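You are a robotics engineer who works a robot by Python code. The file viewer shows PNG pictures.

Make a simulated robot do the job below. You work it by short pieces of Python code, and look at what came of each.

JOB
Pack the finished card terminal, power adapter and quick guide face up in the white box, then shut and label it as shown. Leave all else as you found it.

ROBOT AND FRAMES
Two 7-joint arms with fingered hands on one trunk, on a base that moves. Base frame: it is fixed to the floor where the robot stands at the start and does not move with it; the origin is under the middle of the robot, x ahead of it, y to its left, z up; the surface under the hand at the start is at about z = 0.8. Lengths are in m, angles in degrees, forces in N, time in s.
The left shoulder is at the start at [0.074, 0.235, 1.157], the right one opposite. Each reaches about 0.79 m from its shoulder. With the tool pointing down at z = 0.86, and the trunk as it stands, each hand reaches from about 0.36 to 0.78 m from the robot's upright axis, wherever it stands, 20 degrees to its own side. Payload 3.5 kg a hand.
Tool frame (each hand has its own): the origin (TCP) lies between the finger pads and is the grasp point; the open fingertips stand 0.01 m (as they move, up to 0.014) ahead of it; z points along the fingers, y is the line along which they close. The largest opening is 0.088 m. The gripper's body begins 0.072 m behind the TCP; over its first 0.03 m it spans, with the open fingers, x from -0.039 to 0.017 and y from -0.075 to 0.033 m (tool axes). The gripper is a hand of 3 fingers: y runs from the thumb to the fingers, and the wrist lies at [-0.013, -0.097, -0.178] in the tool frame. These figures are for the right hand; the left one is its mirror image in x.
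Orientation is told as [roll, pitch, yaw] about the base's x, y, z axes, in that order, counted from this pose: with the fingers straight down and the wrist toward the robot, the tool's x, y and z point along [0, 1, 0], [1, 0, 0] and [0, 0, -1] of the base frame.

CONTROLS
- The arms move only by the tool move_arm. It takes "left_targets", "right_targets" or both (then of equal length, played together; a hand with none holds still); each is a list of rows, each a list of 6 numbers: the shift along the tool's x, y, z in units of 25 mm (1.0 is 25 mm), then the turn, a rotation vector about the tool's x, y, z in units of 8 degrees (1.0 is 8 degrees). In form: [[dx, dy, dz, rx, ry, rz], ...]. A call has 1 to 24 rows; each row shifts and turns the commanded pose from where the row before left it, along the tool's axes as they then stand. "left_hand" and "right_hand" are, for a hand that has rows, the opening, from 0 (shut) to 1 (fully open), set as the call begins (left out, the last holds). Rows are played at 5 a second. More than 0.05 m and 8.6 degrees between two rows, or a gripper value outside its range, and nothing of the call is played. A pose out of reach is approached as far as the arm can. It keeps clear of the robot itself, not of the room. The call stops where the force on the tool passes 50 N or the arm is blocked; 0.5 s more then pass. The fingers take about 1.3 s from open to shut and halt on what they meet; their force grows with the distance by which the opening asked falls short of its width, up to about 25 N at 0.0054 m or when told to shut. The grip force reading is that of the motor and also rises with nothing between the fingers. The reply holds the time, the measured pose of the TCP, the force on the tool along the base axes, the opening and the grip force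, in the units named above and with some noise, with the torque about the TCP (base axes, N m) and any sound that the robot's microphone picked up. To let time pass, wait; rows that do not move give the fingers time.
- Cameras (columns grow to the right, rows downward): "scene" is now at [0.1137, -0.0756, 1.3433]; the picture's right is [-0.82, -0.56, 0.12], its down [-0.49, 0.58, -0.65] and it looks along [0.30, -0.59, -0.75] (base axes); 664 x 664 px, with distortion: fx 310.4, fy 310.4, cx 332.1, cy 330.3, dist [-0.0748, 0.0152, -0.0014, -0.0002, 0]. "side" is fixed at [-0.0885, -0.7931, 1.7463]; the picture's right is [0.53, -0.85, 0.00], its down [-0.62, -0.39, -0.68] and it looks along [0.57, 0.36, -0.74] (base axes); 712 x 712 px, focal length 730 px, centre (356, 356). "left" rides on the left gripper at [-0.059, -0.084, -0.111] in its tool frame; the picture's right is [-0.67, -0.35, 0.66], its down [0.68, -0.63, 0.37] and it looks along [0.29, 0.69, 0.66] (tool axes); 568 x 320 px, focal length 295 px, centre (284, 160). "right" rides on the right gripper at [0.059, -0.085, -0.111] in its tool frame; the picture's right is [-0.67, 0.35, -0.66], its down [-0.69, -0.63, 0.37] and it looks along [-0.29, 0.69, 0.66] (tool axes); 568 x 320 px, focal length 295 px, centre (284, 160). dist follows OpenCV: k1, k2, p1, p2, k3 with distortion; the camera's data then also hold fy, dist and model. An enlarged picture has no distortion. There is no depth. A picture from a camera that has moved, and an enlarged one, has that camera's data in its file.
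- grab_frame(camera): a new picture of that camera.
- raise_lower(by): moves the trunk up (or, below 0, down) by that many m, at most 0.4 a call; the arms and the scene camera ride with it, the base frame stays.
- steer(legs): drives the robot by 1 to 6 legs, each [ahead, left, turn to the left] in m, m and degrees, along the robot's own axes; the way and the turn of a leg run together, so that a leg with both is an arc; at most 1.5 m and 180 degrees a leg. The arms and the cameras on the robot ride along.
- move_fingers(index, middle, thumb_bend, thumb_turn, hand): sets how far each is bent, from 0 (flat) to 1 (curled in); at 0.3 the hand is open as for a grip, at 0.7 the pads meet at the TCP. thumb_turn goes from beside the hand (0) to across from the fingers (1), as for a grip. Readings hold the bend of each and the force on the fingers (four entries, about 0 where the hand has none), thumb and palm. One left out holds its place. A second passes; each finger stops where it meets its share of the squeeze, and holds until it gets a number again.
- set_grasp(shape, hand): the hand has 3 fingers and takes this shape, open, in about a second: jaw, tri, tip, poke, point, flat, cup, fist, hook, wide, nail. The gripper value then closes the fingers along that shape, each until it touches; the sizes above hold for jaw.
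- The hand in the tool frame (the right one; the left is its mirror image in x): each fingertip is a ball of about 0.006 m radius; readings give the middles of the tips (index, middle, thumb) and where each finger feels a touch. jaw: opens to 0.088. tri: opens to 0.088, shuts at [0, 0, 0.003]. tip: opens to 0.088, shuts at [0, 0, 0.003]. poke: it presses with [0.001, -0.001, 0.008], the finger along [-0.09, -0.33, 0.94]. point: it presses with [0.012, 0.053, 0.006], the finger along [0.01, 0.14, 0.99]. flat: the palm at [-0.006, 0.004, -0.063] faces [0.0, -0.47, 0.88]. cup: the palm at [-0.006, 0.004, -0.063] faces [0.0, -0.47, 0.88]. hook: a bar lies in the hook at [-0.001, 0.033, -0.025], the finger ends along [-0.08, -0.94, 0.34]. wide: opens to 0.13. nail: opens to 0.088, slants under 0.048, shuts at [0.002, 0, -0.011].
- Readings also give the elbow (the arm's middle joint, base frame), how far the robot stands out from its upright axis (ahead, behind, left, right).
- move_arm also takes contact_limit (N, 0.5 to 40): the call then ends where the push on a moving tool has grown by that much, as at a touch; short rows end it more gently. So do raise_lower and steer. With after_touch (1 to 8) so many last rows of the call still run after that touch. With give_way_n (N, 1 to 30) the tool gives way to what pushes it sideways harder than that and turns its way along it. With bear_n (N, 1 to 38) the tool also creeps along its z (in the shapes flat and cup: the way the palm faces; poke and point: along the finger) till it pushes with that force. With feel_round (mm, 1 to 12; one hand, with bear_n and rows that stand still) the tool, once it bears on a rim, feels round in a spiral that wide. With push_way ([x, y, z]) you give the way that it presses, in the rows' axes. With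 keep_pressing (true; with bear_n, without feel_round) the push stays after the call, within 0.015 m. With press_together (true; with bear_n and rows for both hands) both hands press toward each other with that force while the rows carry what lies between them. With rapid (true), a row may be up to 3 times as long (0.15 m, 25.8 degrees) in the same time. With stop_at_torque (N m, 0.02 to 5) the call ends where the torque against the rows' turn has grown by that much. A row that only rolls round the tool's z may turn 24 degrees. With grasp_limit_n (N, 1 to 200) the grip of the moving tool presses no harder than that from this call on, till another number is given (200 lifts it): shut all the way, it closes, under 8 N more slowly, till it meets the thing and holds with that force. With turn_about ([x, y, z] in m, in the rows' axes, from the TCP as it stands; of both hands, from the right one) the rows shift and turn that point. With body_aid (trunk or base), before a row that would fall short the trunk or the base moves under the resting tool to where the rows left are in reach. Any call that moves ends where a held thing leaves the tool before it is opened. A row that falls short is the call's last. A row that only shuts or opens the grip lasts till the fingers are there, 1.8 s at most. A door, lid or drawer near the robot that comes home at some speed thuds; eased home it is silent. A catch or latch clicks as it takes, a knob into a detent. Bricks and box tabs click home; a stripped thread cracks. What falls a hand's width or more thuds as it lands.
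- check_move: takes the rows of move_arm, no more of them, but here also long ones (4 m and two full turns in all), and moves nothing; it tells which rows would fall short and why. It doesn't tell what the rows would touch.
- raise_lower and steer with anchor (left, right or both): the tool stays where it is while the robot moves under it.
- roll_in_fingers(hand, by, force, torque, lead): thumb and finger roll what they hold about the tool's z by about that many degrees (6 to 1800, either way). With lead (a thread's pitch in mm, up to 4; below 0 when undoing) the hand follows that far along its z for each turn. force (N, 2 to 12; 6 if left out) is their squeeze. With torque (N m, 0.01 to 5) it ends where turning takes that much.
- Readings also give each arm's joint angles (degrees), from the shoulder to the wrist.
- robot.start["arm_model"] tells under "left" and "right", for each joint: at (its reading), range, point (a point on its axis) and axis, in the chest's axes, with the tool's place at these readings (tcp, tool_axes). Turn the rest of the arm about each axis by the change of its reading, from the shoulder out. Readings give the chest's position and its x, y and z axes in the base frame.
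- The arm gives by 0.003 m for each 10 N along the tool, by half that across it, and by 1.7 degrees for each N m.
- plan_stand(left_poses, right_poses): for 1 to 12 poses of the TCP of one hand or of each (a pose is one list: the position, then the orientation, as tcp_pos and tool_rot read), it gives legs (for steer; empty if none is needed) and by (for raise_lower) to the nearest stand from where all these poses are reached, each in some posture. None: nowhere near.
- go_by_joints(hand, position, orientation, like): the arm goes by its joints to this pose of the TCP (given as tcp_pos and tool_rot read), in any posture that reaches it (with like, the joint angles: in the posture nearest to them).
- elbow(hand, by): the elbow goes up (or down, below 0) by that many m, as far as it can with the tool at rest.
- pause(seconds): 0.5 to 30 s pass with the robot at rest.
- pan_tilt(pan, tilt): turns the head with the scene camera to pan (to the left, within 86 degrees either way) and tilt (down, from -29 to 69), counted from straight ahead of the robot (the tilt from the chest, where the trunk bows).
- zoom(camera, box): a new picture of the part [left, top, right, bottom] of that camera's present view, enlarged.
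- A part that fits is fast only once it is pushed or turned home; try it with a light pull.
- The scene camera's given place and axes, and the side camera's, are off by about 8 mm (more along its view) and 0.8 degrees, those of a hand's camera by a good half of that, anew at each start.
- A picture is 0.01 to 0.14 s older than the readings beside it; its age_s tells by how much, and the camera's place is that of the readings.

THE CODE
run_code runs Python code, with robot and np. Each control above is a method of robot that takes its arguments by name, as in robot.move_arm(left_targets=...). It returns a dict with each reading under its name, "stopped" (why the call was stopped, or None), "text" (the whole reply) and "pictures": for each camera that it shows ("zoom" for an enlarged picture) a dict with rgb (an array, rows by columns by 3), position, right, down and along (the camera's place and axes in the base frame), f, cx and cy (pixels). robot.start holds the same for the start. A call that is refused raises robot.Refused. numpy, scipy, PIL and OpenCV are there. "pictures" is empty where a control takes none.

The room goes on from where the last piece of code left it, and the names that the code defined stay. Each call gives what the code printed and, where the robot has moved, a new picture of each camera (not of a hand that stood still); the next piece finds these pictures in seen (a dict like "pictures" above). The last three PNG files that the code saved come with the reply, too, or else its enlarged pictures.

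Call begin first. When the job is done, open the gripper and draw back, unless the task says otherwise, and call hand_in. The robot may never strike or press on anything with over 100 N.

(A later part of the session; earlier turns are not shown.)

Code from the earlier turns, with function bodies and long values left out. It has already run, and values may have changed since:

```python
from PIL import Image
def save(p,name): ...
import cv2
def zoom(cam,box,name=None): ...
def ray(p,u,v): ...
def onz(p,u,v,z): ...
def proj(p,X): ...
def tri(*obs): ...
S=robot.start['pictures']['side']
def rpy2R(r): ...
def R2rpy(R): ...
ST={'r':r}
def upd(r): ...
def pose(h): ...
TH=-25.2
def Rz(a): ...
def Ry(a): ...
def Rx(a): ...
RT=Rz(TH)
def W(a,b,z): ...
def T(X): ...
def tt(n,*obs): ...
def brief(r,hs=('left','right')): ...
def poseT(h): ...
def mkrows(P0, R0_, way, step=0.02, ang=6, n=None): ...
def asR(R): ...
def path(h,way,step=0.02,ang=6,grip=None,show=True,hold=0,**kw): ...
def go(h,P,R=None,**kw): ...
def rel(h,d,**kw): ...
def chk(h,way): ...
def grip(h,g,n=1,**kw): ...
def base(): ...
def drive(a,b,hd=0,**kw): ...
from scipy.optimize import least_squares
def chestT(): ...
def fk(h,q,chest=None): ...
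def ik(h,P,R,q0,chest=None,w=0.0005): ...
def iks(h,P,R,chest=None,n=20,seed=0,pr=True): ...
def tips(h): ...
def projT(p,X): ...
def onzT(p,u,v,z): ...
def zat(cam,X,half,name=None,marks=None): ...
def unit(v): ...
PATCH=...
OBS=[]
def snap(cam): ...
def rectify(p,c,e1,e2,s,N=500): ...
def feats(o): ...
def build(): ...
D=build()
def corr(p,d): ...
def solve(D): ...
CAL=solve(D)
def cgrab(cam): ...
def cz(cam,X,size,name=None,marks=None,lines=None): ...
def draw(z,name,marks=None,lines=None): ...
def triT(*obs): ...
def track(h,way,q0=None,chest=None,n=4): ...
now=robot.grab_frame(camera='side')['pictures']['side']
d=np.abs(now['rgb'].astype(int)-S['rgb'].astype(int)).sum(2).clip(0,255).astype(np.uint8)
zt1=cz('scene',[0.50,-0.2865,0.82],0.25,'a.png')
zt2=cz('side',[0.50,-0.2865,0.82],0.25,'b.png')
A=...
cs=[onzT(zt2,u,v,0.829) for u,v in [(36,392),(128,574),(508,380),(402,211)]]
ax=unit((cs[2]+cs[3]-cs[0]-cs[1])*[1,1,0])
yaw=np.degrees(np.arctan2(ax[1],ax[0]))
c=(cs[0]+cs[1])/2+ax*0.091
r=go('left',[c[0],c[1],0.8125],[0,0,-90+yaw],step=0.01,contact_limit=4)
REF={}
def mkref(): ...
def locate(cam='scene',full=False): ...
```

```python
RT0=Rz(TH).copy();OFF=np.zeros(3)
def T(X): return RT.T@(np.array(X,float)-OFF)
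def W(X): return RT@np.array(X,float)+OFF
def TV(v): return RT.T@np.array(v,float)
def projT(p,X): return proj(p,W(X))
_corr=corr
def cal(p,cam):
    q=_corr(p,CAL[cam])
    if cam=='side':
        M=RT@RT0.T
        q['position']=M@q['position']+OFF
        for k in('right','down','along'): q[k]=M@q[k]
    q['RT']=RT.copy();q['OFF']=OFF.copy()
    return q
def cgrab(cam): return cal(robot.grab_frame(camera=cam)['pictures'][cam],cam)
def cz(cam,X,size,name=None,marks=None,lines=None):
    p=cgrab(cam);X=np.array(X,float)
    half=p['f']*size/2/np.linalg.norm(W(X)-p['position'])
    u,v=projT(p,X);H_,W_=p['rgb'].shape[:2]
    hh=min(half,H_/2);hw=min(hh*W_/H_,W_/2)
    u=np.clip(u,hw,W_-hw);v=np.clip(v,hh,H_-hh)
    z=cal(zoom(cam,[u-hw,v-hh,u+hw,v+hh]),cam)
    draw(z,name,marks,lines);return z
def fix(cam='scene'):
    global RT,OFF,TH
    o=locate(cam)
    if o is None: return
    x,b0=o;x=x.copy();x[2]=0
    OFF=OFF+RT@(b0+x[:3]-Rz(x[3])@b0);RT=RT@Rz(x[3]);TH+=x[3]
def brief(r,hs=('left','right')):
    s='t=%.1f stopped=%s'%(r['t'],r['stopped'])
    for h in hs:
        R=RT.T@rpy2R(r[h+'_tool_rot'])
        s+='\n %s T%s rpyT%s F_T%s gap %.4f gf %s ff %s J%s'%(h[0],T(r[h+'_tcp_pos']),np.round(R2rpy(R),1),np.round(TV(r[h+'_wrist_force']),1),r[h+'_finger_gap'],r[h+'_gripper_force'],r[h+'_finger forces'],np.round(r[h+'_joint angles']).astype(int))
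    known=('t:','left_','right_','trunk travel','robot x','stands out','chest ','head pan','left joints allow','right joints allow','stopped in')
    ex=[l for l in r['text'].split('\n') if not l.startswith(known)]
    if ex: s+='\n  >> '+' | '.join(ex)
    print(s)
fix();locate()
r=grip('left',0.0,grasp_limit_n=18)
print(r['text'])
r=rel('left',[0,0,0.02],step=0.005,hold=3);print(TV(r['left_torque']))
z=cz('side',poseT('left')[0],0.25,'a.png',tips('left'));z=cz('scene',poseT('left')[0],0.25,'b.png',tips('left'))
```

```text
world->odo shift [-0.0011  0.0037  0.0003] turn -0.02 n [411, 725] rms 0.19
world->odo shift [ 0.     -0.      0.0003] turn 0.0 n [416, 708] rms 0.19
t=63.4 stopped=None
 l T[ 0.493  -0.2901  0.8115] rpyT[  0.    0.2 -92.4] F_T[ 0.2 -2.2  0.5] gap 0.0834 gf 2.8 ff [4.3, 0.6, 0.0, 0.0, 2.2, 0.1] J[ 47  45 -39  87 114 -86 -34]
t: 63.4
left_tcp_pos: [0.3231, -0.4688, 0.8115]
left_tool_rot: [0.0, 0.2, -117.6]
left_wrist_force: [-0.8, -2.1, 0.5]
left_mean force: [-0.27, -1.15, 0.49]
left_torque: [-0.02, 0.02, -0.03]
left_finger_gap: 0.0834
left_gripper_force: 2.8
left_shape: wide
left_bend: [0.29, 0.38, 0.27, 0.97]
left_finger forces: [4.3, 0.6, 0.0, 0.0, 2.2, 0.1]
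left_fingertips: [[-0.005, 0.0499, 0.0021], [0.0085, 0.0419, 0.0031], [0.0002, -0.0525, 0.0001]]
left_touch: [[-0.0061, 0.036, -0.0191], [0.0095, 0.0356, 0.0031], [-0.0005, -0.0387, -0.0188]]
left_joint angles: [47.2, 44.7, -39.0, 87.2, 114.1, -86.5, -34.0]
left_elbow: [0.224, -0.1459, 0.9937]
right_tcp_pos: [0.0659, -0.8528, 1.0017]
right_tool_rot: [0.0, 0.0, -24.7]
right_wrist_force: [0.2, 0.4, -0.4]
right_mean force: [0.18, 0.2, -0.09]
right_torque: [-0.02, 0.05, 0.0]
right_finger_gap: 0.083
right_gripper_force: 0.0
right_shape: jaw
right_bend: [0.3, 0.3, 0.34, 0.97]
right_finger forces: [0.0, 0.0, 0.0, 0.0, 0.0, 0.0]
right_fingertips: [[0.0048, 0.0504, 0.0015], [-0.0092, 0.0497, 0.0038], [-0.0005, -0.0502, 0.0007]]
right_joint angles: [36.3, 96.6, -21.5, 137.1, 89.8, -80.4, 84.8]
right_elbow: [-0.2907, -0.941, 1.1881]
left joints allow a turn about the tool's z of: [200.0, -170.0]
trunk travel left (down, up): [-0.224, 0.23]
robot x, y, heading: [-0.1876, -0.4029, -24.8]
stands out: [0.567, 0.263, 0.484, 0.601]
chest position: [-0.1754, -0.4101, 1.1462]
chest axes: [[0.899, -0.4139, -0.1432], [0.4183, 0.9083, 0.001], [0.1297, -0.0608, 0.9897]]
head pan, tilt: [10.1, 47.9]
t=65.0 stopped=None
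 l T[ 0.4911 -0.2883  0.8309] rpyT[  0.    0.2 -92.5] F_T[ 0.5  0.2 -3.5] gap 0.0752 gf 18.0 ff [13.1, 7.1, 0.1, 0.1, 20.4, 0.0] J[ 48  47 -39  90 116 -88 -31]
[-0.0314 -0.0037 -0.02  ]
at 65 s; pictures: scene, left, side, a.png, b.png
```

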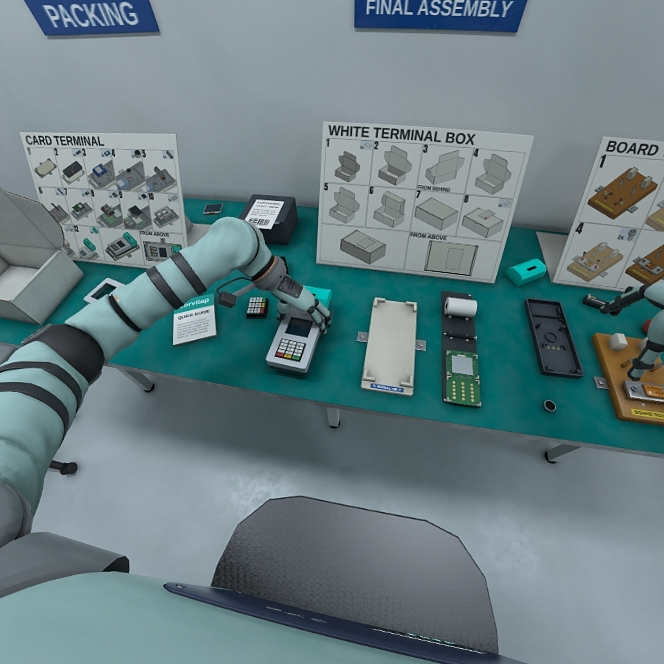

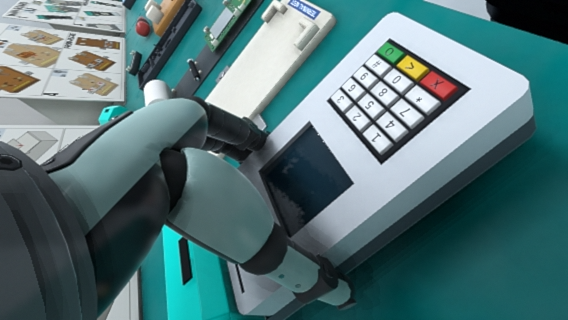

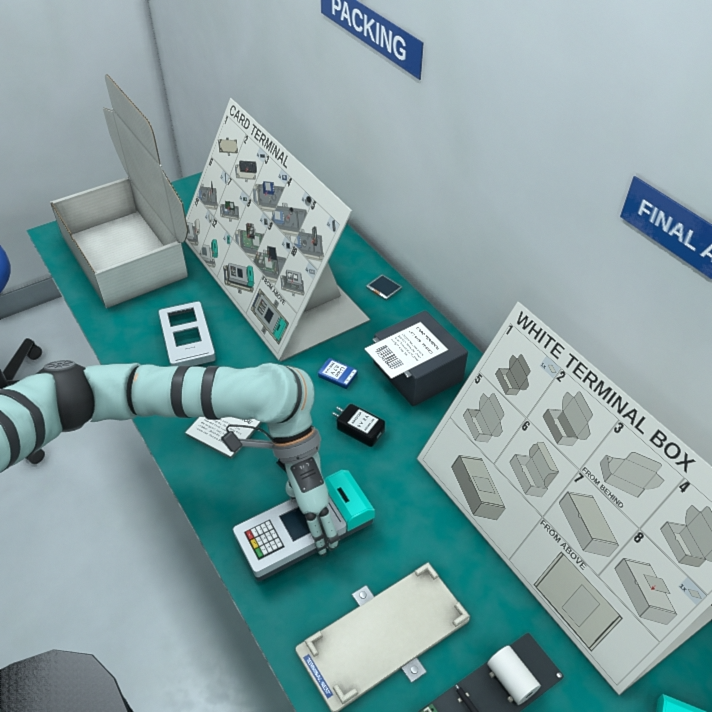

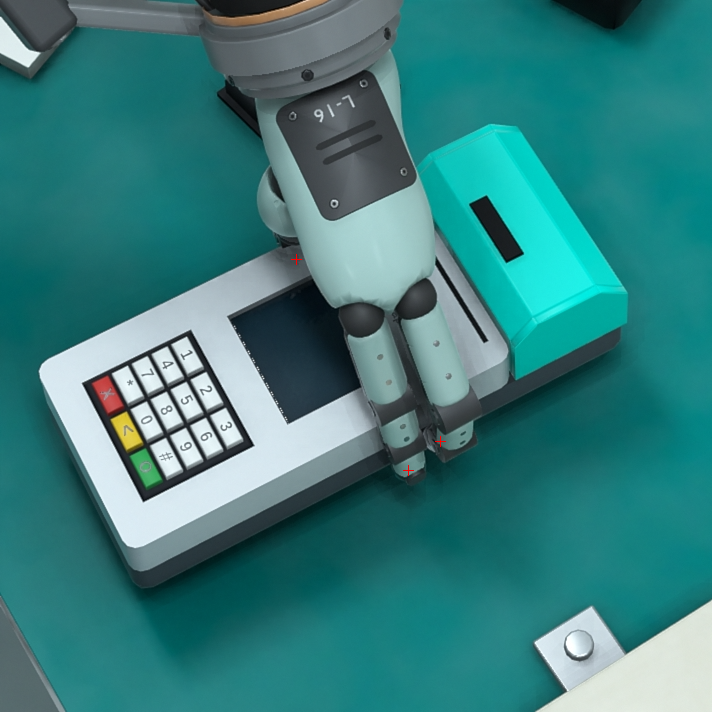

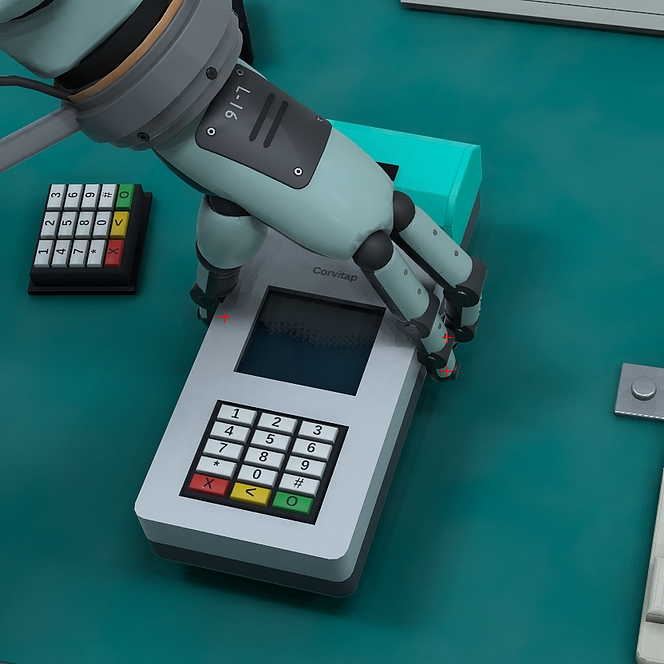

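```python
zs=cz('side',poseT('left')[0],0.25);zc=cz('scene',poseT('left')[0],0.25)
print(ST['r']['left_fingertips'],ST['r'].get('left_touch'))
P,R=poseT('left')
Q=[triT((zc,178,494),(zs,83,383)),triT((zc,314,523),(zs,144,501)),triT((zc,216,400),(zs,191,331)),triT((zc,349,426),(zs,254,447)),triT((zc,268,286),(zs,229,317))]
for q,e in Q: print(q,R.T@(q-P),e)
r=rel('left',[0,0,0.14],step=0.015)
r=go('left',[0.44,-0.19,1.0],[0,0,0],step=0.015,ang=5,hold=2)
save(seen['left'],'a.png')
```

```text
[[-0.0042, 0.0434, 0.0043], [0.01, 0.0401, 0.0028], [-0.0006, -0.0457, 0.0018]] [[-0.0062, 0.0365, -0.0162], [0.0099, 0.037, 0.0027], [-0.0008, -0.0384, -0.0184]]
[ 0.4052 -0.2551  0.8462] [-0.0872 -0.0295 -0.0152] [0.0002, 0.0002]
[ 0.4025 -0.3043  0.8468] [-0.0879  0.0198 -0.016 ] [0.0, 0.0]
[ 0.4449 -0.257   0.8462] [-0.0476 -0.0293 -0.0152] [0.0003, 0.0003]
[ 0.4416 -0.307   0.848 ] [-0.0487  0.0208 -0.0171] [0.0002, 0.0002]
[ 0.4459 -0.2901  0.9134] [-0.0451  0.0035 -0.0825] [0.0059, 0.0059]
t=67.4 stopped=None
 l T[ 0.4904 -0.2886  0.9726] rpyT[  0.1   0.2 -92.5] F_T[ 0.4  0.3 -2.8] gap 0.0823 gf 18.1 ff [13.0, 7.6, 0.0, 0.0, 20.8, 0.0] J[ 62  56 -38  97 132 -96 -16]
t=72.1 stopped=None
 l T[ 0.4396 -0.1876  0.999 ] rpyT[ 0.1  0.1 -0.5] F_T[ 1.1 -0.6 -3.2] gap 0.0833 gf 17.7 ff [11.2, 7.1, 0.0, 0.0, 18.4, 0.1] J[ 57  86 -40 136  89 -90  94]
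at 72 s; pictures: scene, left, side, a.png
```

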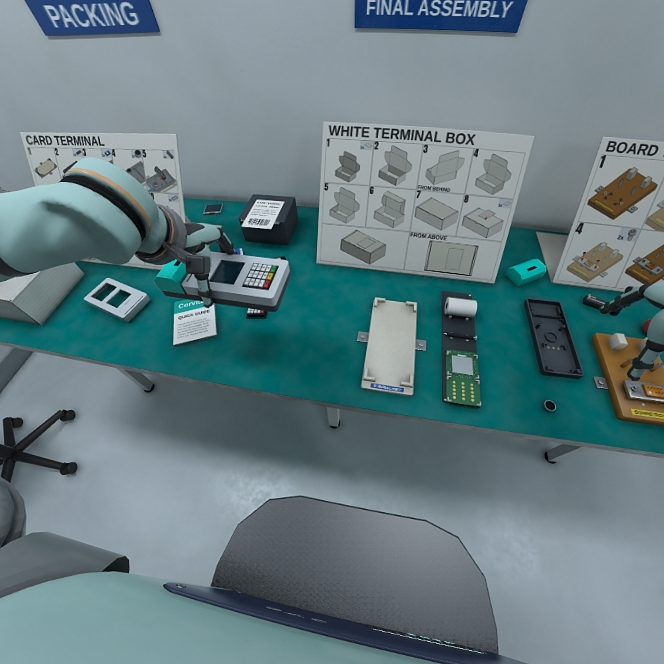

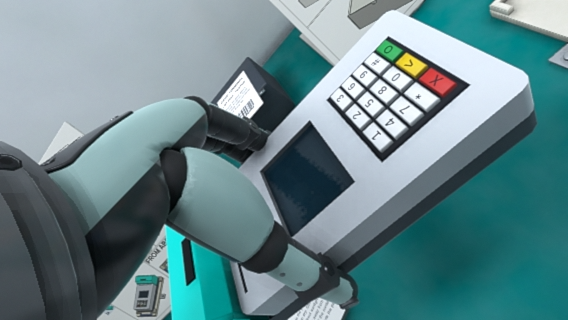

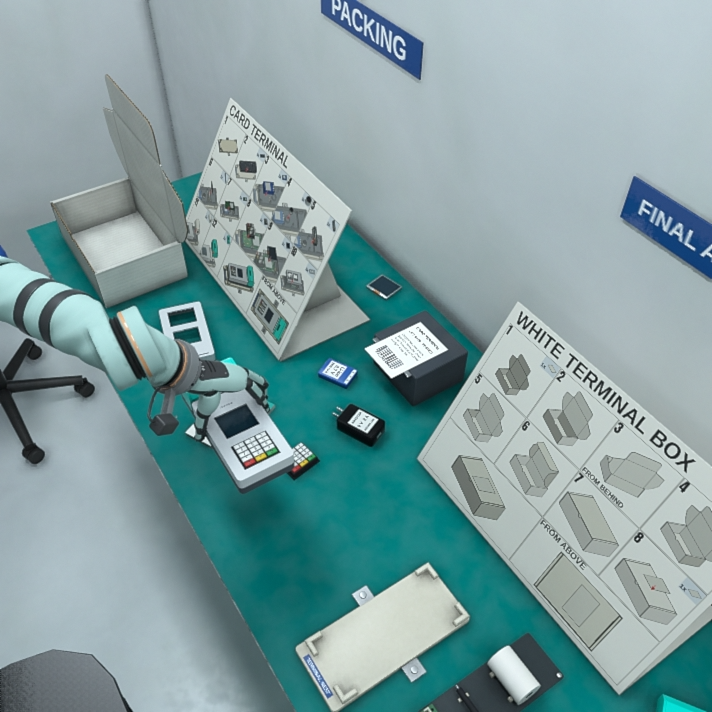

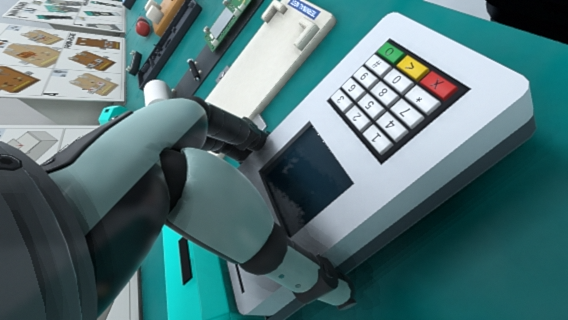

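```python
r=drive(0.0,0.19,0)
upd(robot.pan_tilt(pan=10,tilt=42));fix();print(base())
def boxlines(a0=0.406,a1=0.572,b0=0.332,b1=0.591,z0=0.8,z1=0.8835):
    rect=lambda z:[[a0,b0,z],[a1,b0,z],[a1,b1,z],[a0,b1,z],[a0,b0,z]]
    return [rect(z0),rect(z1)]
z=cz('side',[0.5,0.46,0.93],0.45,'a.png',lines=boxlines());z=cz('scene',[0.5,0.46,0.93],0.5,'b.png',lines=boxlines())
```

```text
base (array([-0.0042,  0.1643]), np.float64(0.9249105164462854)) [0.502, 0.263, 0.576, 0.601]
t=75.7 stopped=None
 l T[0.4341 0.429  0.9997] rpyT[0.1 0.2 0. ] F_T[ 0.5 -0.5 -3.8] gap 0.0840 gf 18.1 ff [11.2, 6.9, 0.1, 0.1, 18.6, 0.0] J[ 57  86 -40 136  89 -90  94]
 r T[ 0.4213 -0.1316  1.0016] rpyT[0.  0.1 0.7] F_T[-1.9 -0.  -0.2] gap 0.0830 gf 0.1 ff [0.0, 0.0, 0.0, 0.0, 0.0, 0.1] J[ 36  96 -22 137  90 -80  85]
world->odo shift [ 0.0008 -0.0044  0.0002] turn -0.02 n [725] rms 0.19
(array([-0.0051,  0.1684]), np.float64(0.9452048534819717))
at 77 s; pictures: scene, right, left, side, a.png, b.png
```

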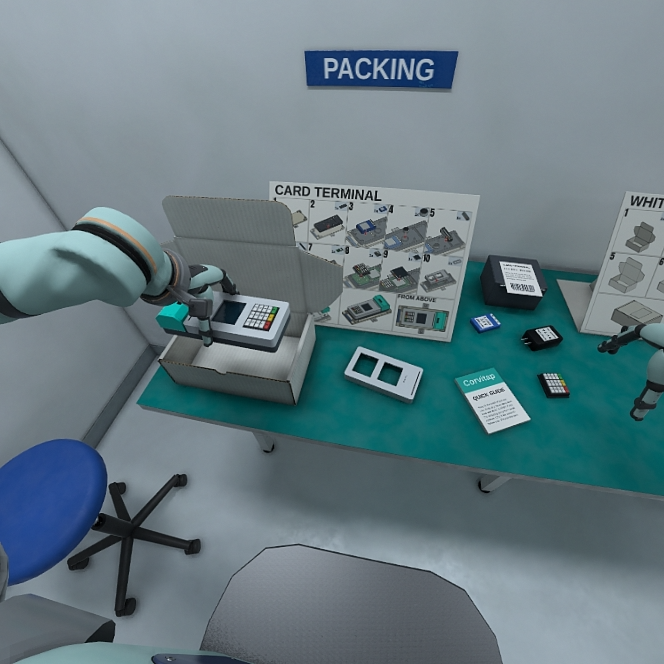

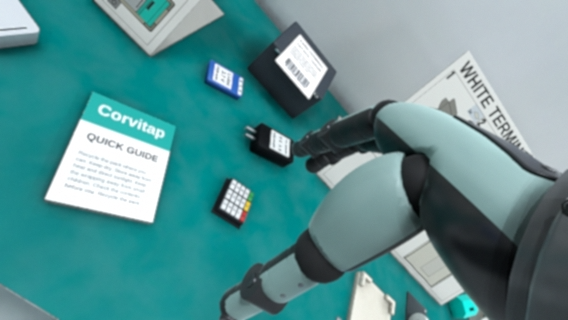

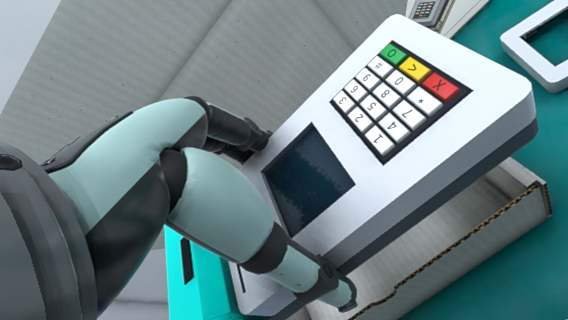

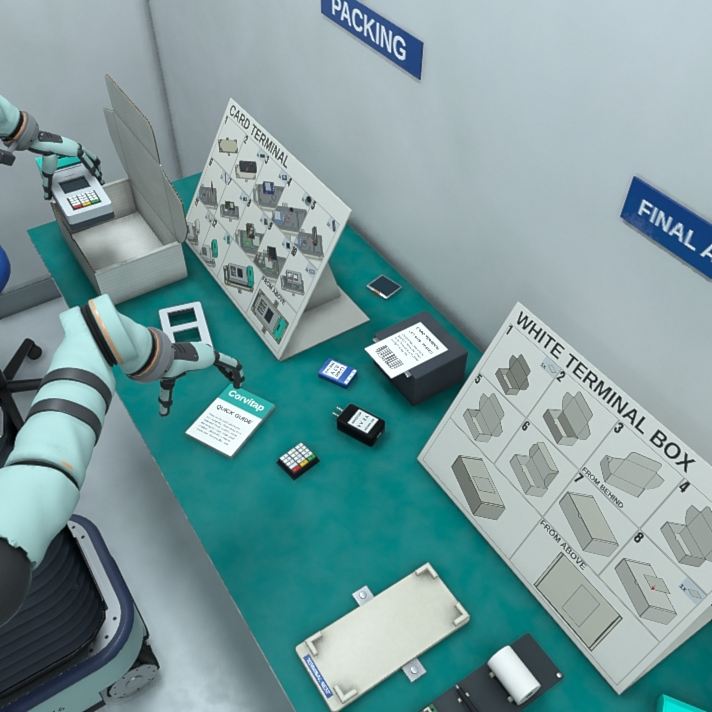

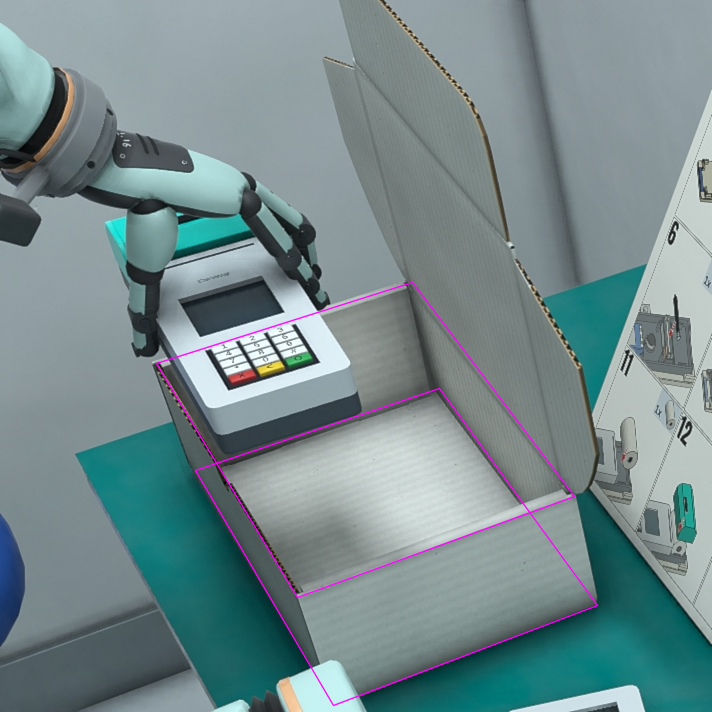

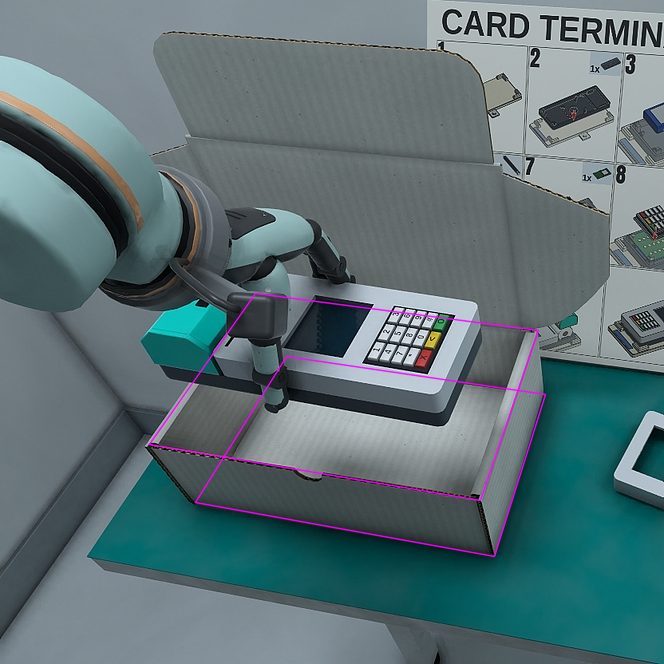

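```python
zs=cz('side',[0.56,0.46,0.99],0.42,'a.png');zc=cz('scene',[0.56,0.46,0.99],0.45,'b.png')
```

```text
at 77 s; pictures: a.png, b.png
```

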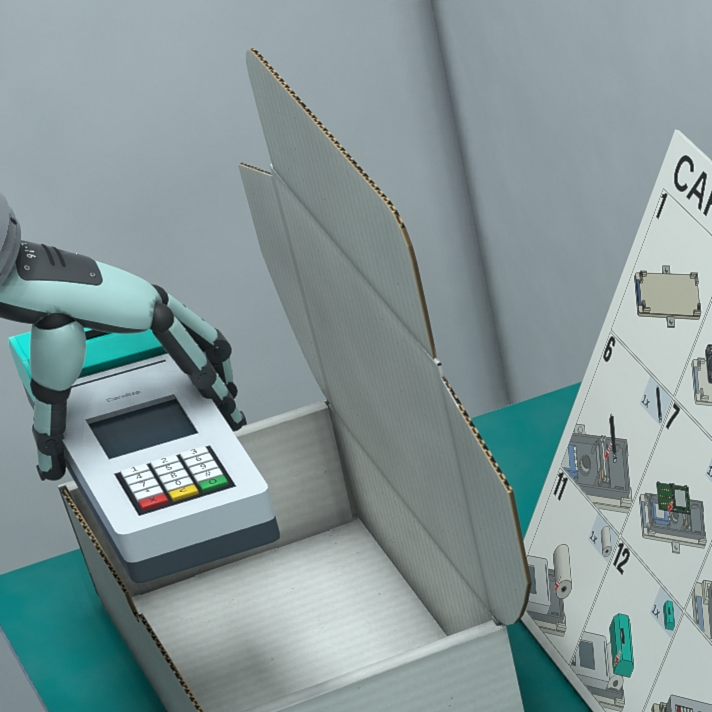

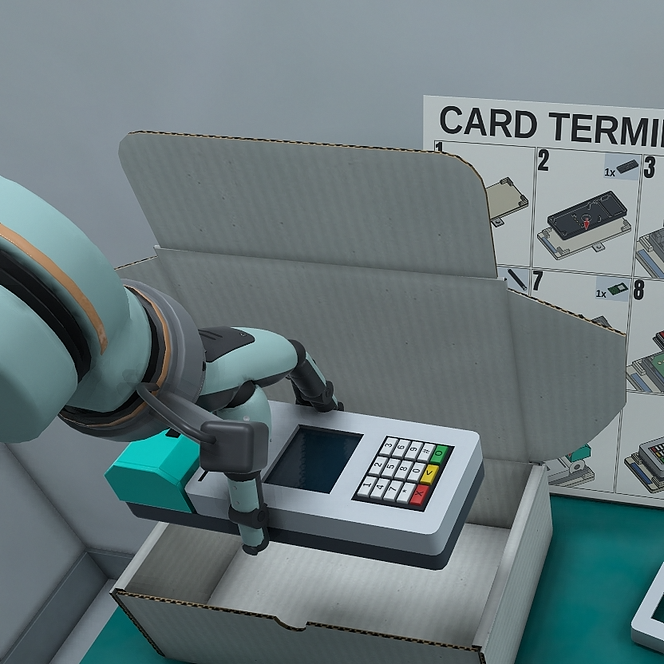

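```python
for n,s_,c_ in [('fold R',(436,361),(497,279)),('fold L',(271,167),(160,248)),('lid corner R',(441,365),(507,280)),('wing R top in',(443,378),(509,290)),('wing R top out',(512,488),(625,334)),('wing R low out',(529,586),(624,405)),('wing R root',(497,623),(535,462)),('tuck top L',(253,49),(130,132)),('tuck top R',(393,208),(450,152))]:
    print(n,*triT((zs,*s_),(zc,*c_)))
print('wing L top out', [onzT(zs,240,165,z) for z in (1.02,1.03)])
r=go('left',[0.495,0.470,0.97],[0,0,0.5],step=0.012)
r=go('left',[0.495,0.470,0.905],step=0.01,contact_limit=3,hold=2)
z=cz('side',[0.5,0.46,0.9],0.33,'a.png');z=cz('scene',[0.5,0.46,0.88],0.35,'b.png')
```

```text
fold R [0.5719 0.3513 1.0425] [0.0, 0.0]
fold L [0.5677 0.5777 1.0444] [0.0005, 0.0005]
lid corner R [0.5721 0.3451 1.0429] [0.0005, 0.0005]
wing R top in [0.5715 0.3444 1.0361] [0.0003, 0.0003]
wing R top out [0.5733 0.2723 1.0111] [0.0008, 0.0008]
wing R low out [0.5724 0.2727 0.9511] [0.0001, 0.0001]
wing R root [0.5716 0.3407 0.8824] [0.0011, 0.0011]
tuck top L [0.5709 0.5636 1.119 ] [0.0003, 0.0003]
tuck top R [0.5721 0.3681 1.1204] [0.0007, 0.0007]
wing L top out [array([0.5642, 0.636 , 1.02  ]), array([0.5601, 0.6171, 1.03  ])]
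t=78.5 stopped=None
 l T[0.4962 0.4723 0.9692] rpyT[-0.1  0.1  0.4] F_T[-0.5 -0.1 -3.2] gap 0.0833 gf 18.2 ff [10.4, 6.9, 0.1, 0.0, 17.8, 0.0] J[ 53  81 -41 120  83 -82  79]
t=81.7 stopped=None
 l T[0.4927 0.4687 0.9049] rpyT[0.  0.  0.4] F_T[ 0.2 -0.5 -3.3] gap 0.0833 gf 18.7 ff [10.4, 6.9, 0.0, 0.0, 17.6, 0.1] J[ 46  77 -44 119  70 -77  80]
at 82 s; pictures: scene, left, side, a.png, b.png
```

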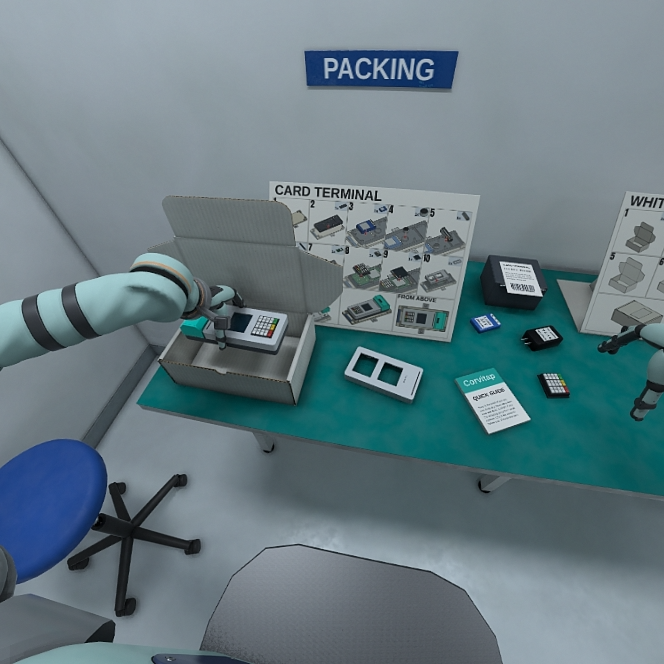

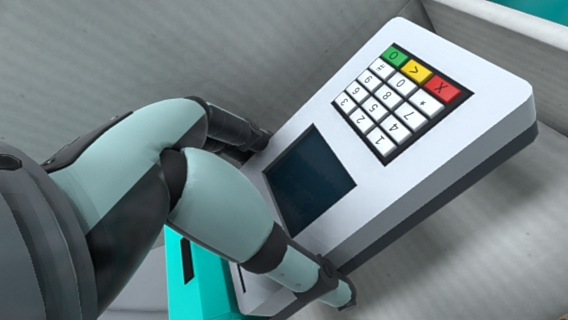

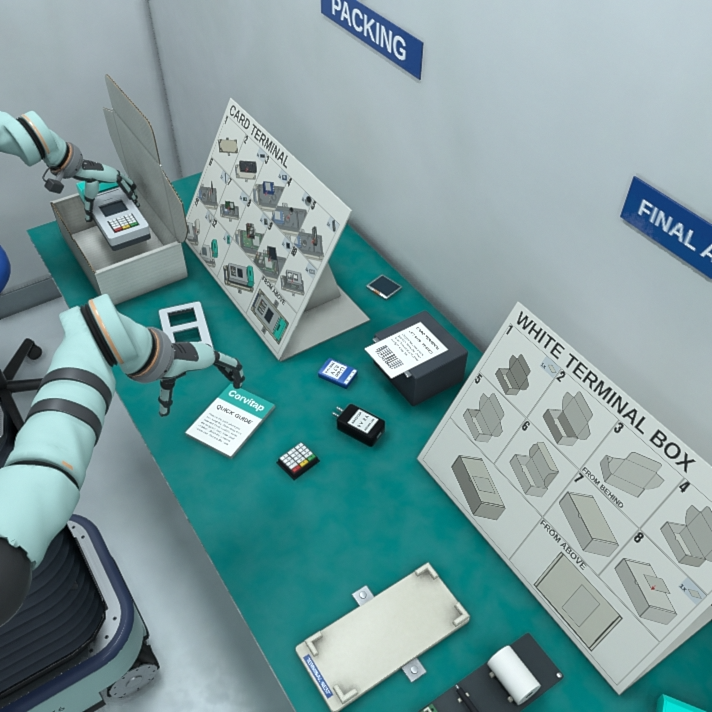

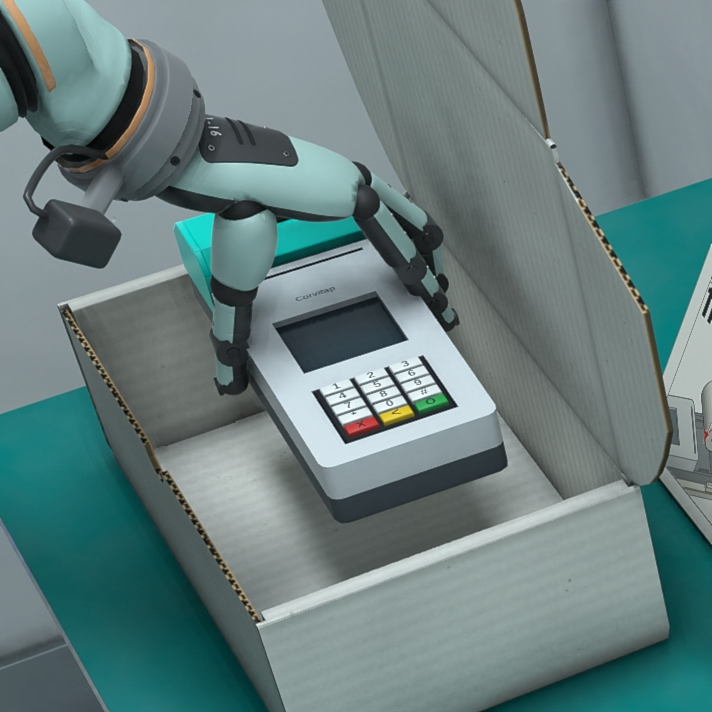

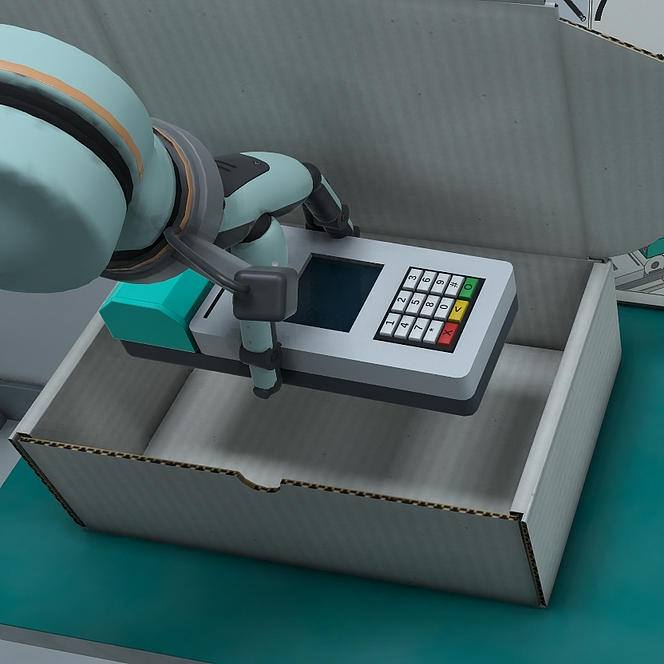

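```python
r=go('left',[0.504,0.470,0.90],step=0.006)
r=go('left',[0.504,0.470,0.808],step=0.006,contact_limit=3)
r=upd(robot.pause(seconds=0.5));brief(r,('left',));print(r['left_fingertips'])
z=cz('side',[0.5,0.46,0.86],0.33,'a.png');z=cz('scene',[0.5,0.46,0.86],0.35,'b.png')
```

```text
t=82.7 stopped=None
 l T[0.5044 0.4696 0.8997] rpyT[0.  0.  0.4] F_T[-1.3  0.7 -2. ] gap 0.0833 gf 18.0 ff [10.4, 7.0, 0.1, 0.0, 17.6, 0.1] J[ 47  75 -44 116  70 -76  78]
t=86.8 stopped=stopped in row 16 (left hand): the force on the tool changed by as much as was asked; the commanded pose now lies on the row's line, as far along as the tool got
 l T[0.5052 0.4691 0.819 ] rpyT[ 0.  -0.3  0.4] F_T[ 0.4  0.3 -2.9] gap 0.0836 gf 18.7 ff [9.5, 7.2, 0.0, 0.1, 16.3, 0.0] J[ 40  68 -47 110  56 -68  76]
t=87.3 stopped=None
 l T[0.5061 0.4708 0.8192] rpyT[ 0.  -0.2  0.4] F_T[-0.5 -0.3 -1.2] gap 0.0836 gf 17.5 ff [9.7, 6.9, 0.1, 0.1, 16.4, 0.0] J[ 40  68 -47 110  56 -68  76]
[[-0.0043, 0.0437, 0.0036], [0.0098, 0.0396, 0.0048], [0.0007, -0.0468, 0.002]]
at 87 s; pictures: scene, left, side, a.png, b.png
```

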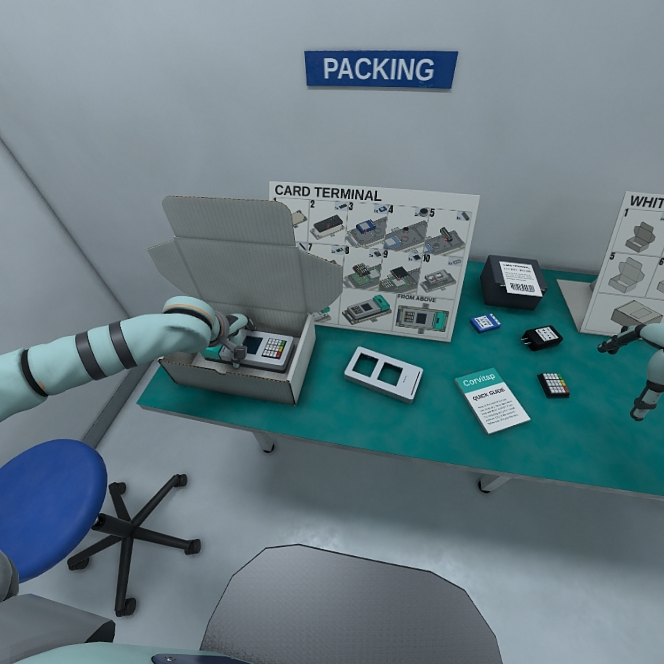

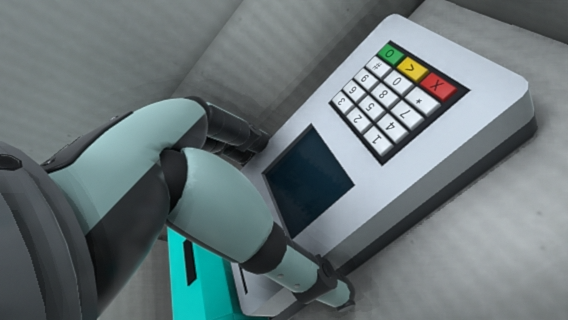

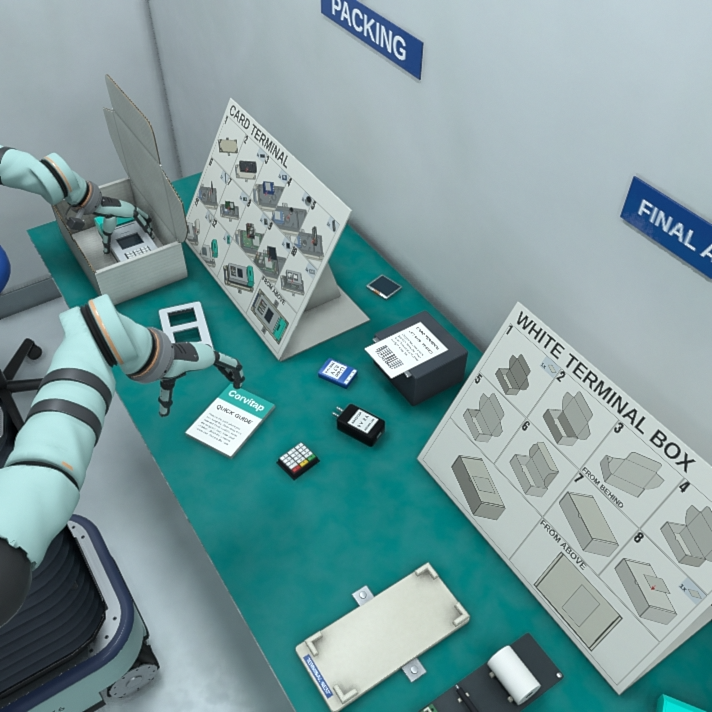

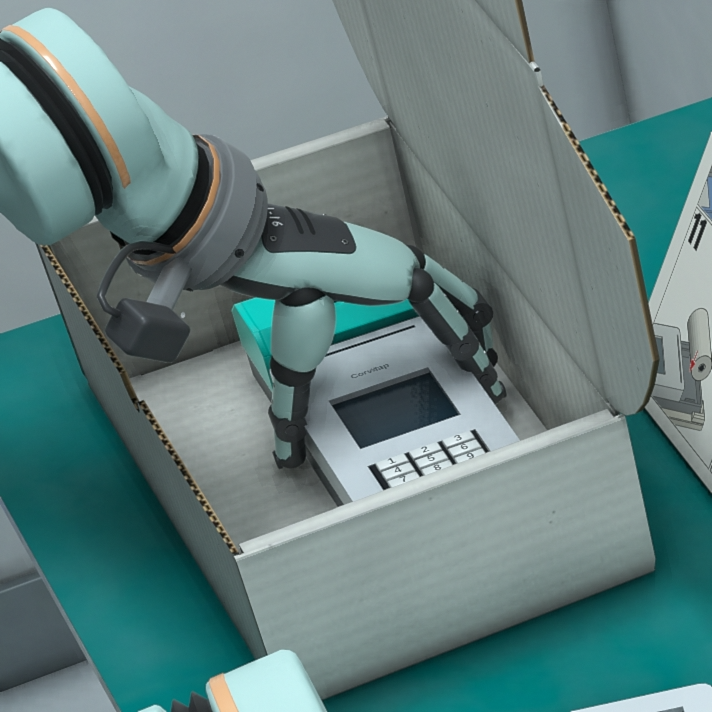

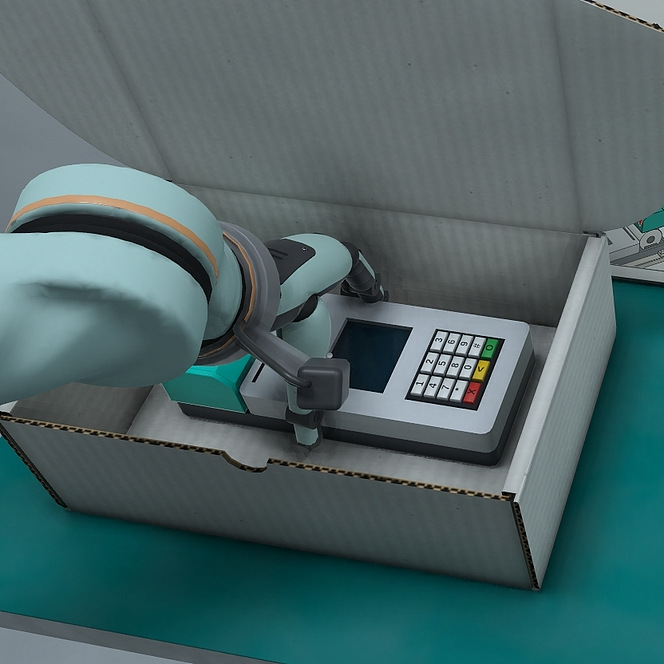

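```python
r=rel('left',[-0.001,0,-0.0015],hold=3)
r=grip('left',0.70,n=5);print(r['left_fingertips'],r.get('left_touch'))
r=rel('left',[-0.002,0,0.04],step=0.008,contact_limit=3)
r=go('left',[0.47,0.47,0.97],step=0.015)
z=cz('side',[0.5,0.46,0.86],0.33,'a.png');zc=cz('scene',[0.5,0.46,0.84],0.33,'b.png',lines=boxlines())
```

```text
t=88.2 stopped=None
 l T[0.5039 0.4696 0.8191] rpyT[-0.1 -0.4  0.6] F_T[ 0.8 -0.3 -0.4] gap 0.0836 gf 17.6 ff [10.7, 7.2, 0.0, 0.1, 16.0, 0.0] J[ 40  68 -47 110  56 -68  76]
t=90.3 stopped=None
 l T[0.5035 0.4695 0.8192] rpyT[ 0.1 -0.1  0.5] F_T[-0.1  1.5  1.7] gap 0.0804 gf 0.0 ff [2.2, 0.0, 0.1, 0.0, 2.8, 0.0] J[ 40  68 -47 110  56 -68  76]
[[-0.0042, 0.0471, 0.0037], [0.0097, 0.0427, 0.0053], [0.0001, -0.0494, 0.0016]] [[-0.0053, 0.037, -0.0153], None, [-0.0012, -0.0381, -0.0164]]
t=92.5 stopped=None
 l T[0.5008 0.4682 0.8577] rpyT[-0.  -0.1  0.5] F_T[-0.3  0.4 -0.3] gap 0.0893 gf 0.1 ff [0.0, 0.0, 0.1, 0.1, 0.1, 0.1] J[ 42  71 -45 114  62 -73  78]
t=94.5 stopped=None
 l T[0.4706 0.4721 0.9696] rpyT[ 0.1 -0.2  0.5] F_T[ 0.1 -1.1 -0.9] gap 0.0893 gf 0.1 ff [0.0, 0.0, 0.0, 0.0, 0.0, 0.0] J[ 50  85 -39 126  82 -81  82]
at 95 s; pictures: scene, left, side, a.png, b.png
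```

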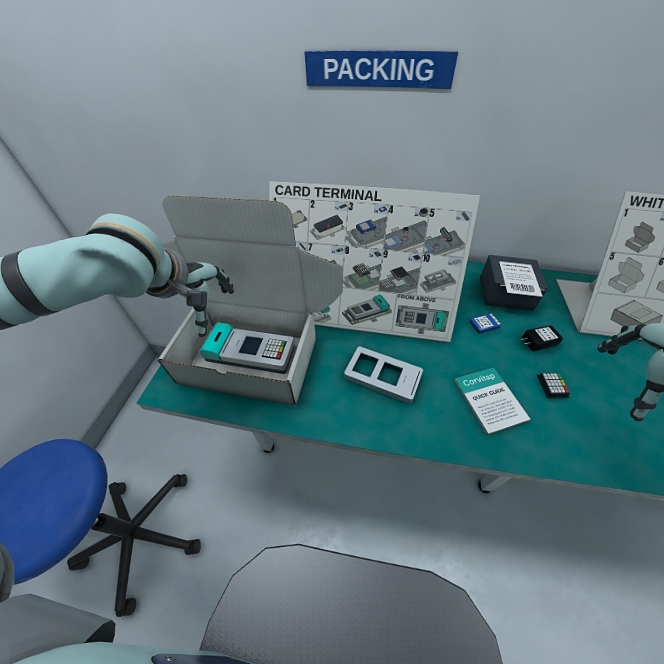

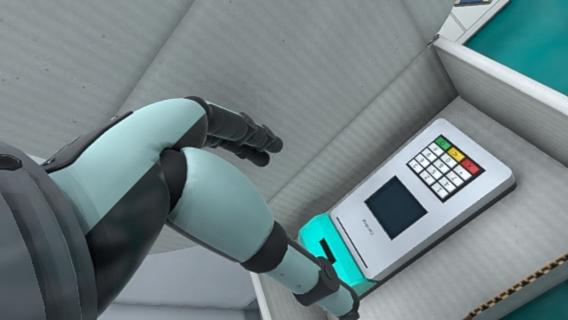

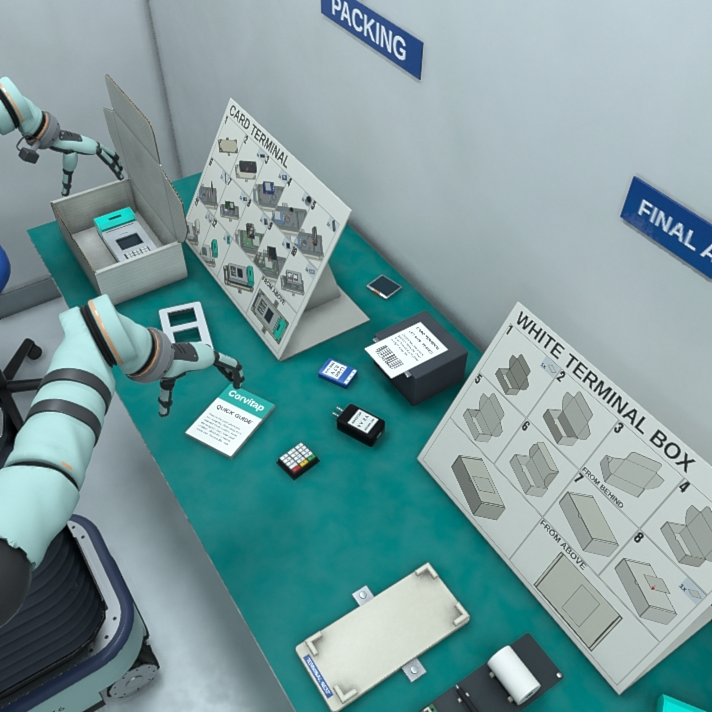

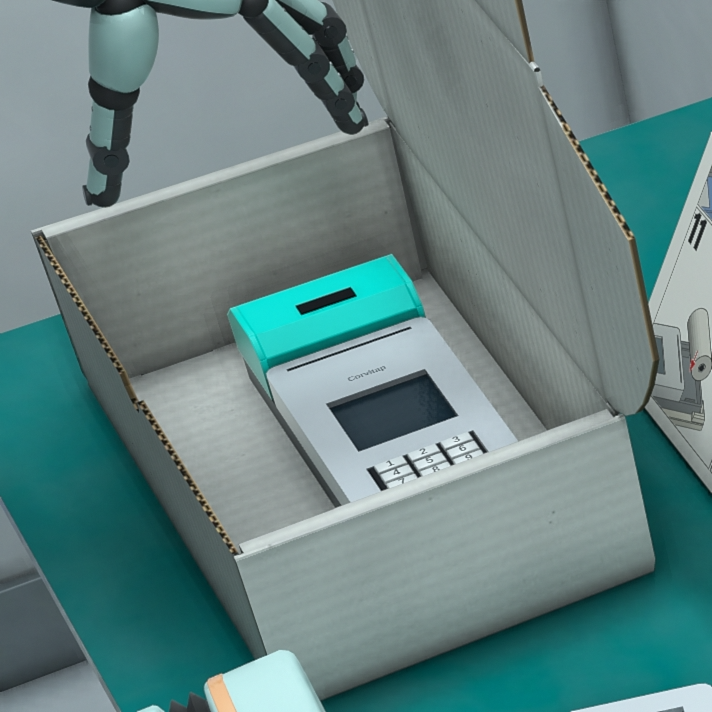

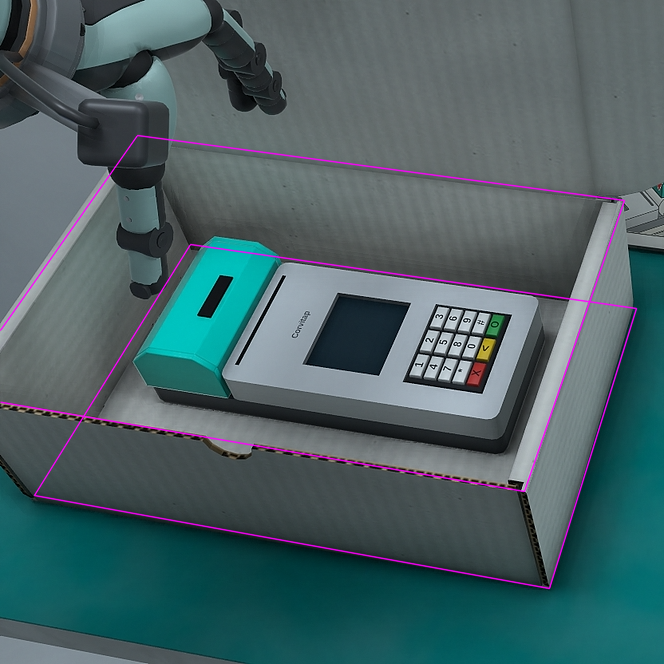

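```python
for u,v in [(222,376),(499,422),(541,295),(282,261)]: print(onzT(zc,u,v,0.832))
r=upd(robot.set_grasp(shape='jaw',hand='left'))
r=go('left',[0.44,0.462,0.95],[0,0,-89.5],grip=0.03,grasp_limit_n=10)
r=go('left',[0.44,0.462,0.90],hold=2)
r=go('left',[0.44,0.462,0.822],step=0.008,contact_limit=3)
print(tips('left'))
r=go('left',[0.472,0.462,0.822],step=0.004,contact_limit=6)
z=cz('side',[0.5,0.46,0.86],0.33,'a.png',lines=boxlines());zc=cz('scene',[0.5,0.46,0.84],0.33,'b.png',lines=boxlines())
```

```text
[0.4691 0.5118 0.832 ]
[0.4684 0.3705 0.832 ]
[0.5468 0.3731 0.832 ]
[0.5444 0.5135 0.832 ]
t=99.0 stopped=None
 l T[0.4395 0.4615 0.9503] rpyT[  0.   -0.2 -89.3] F_T[0.6 0.3 0.4] gap 0.0017 gf 0.0 ff [0.0, 0.0, 0.0, 0.0, 0.0, 0.0] J[ 46  76 -32 101 142 -91 -34]
t=100.1 stopped=None
 l T[0.4408 0.4618 0.9009] rpyT[ -0.1  -0.2 -89.2] F_T[-0.1 -0.2  0.3] gap 0.0022 gf 0.0 ff [0.0, 0.1, 0.2, 0.1, 0.0, 0.0] J[ 42  72 -33  99 136 -88 -39]
t=103.7 stopped=None
 l T[0.4391 0.4617 0.8211] rpyT[ -0.1  -0.2 -89.2] F_T[-0.9  0.7 -0.2] gap 0.0022 gf 0.0 ff [0.0, 0.0, 0.0, 0.0, 0.1, 0.0] J[ 36  65 -35  94 128 -83 -47]
[[0.4344 0.453  0.8185]
 [0.448  0.4538 0.8177]
 [0.4386 0.4701 0.8174]]
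t=106.0 stopped=None
 l T[0.4744 0.4646 0.8225] rpyT[ -0.1  -0.2 -89.3] F_T[-2.2  1.3 -0.7] gap 0.0022 gf 0.1 ff [0.1, 2.0, 0.0, 0.1, 0.1, 0.0] J[ 42  61 -36  84 129 -87 -48]
at 106 s; pictures: scene, left, side, a.png, b.png
```

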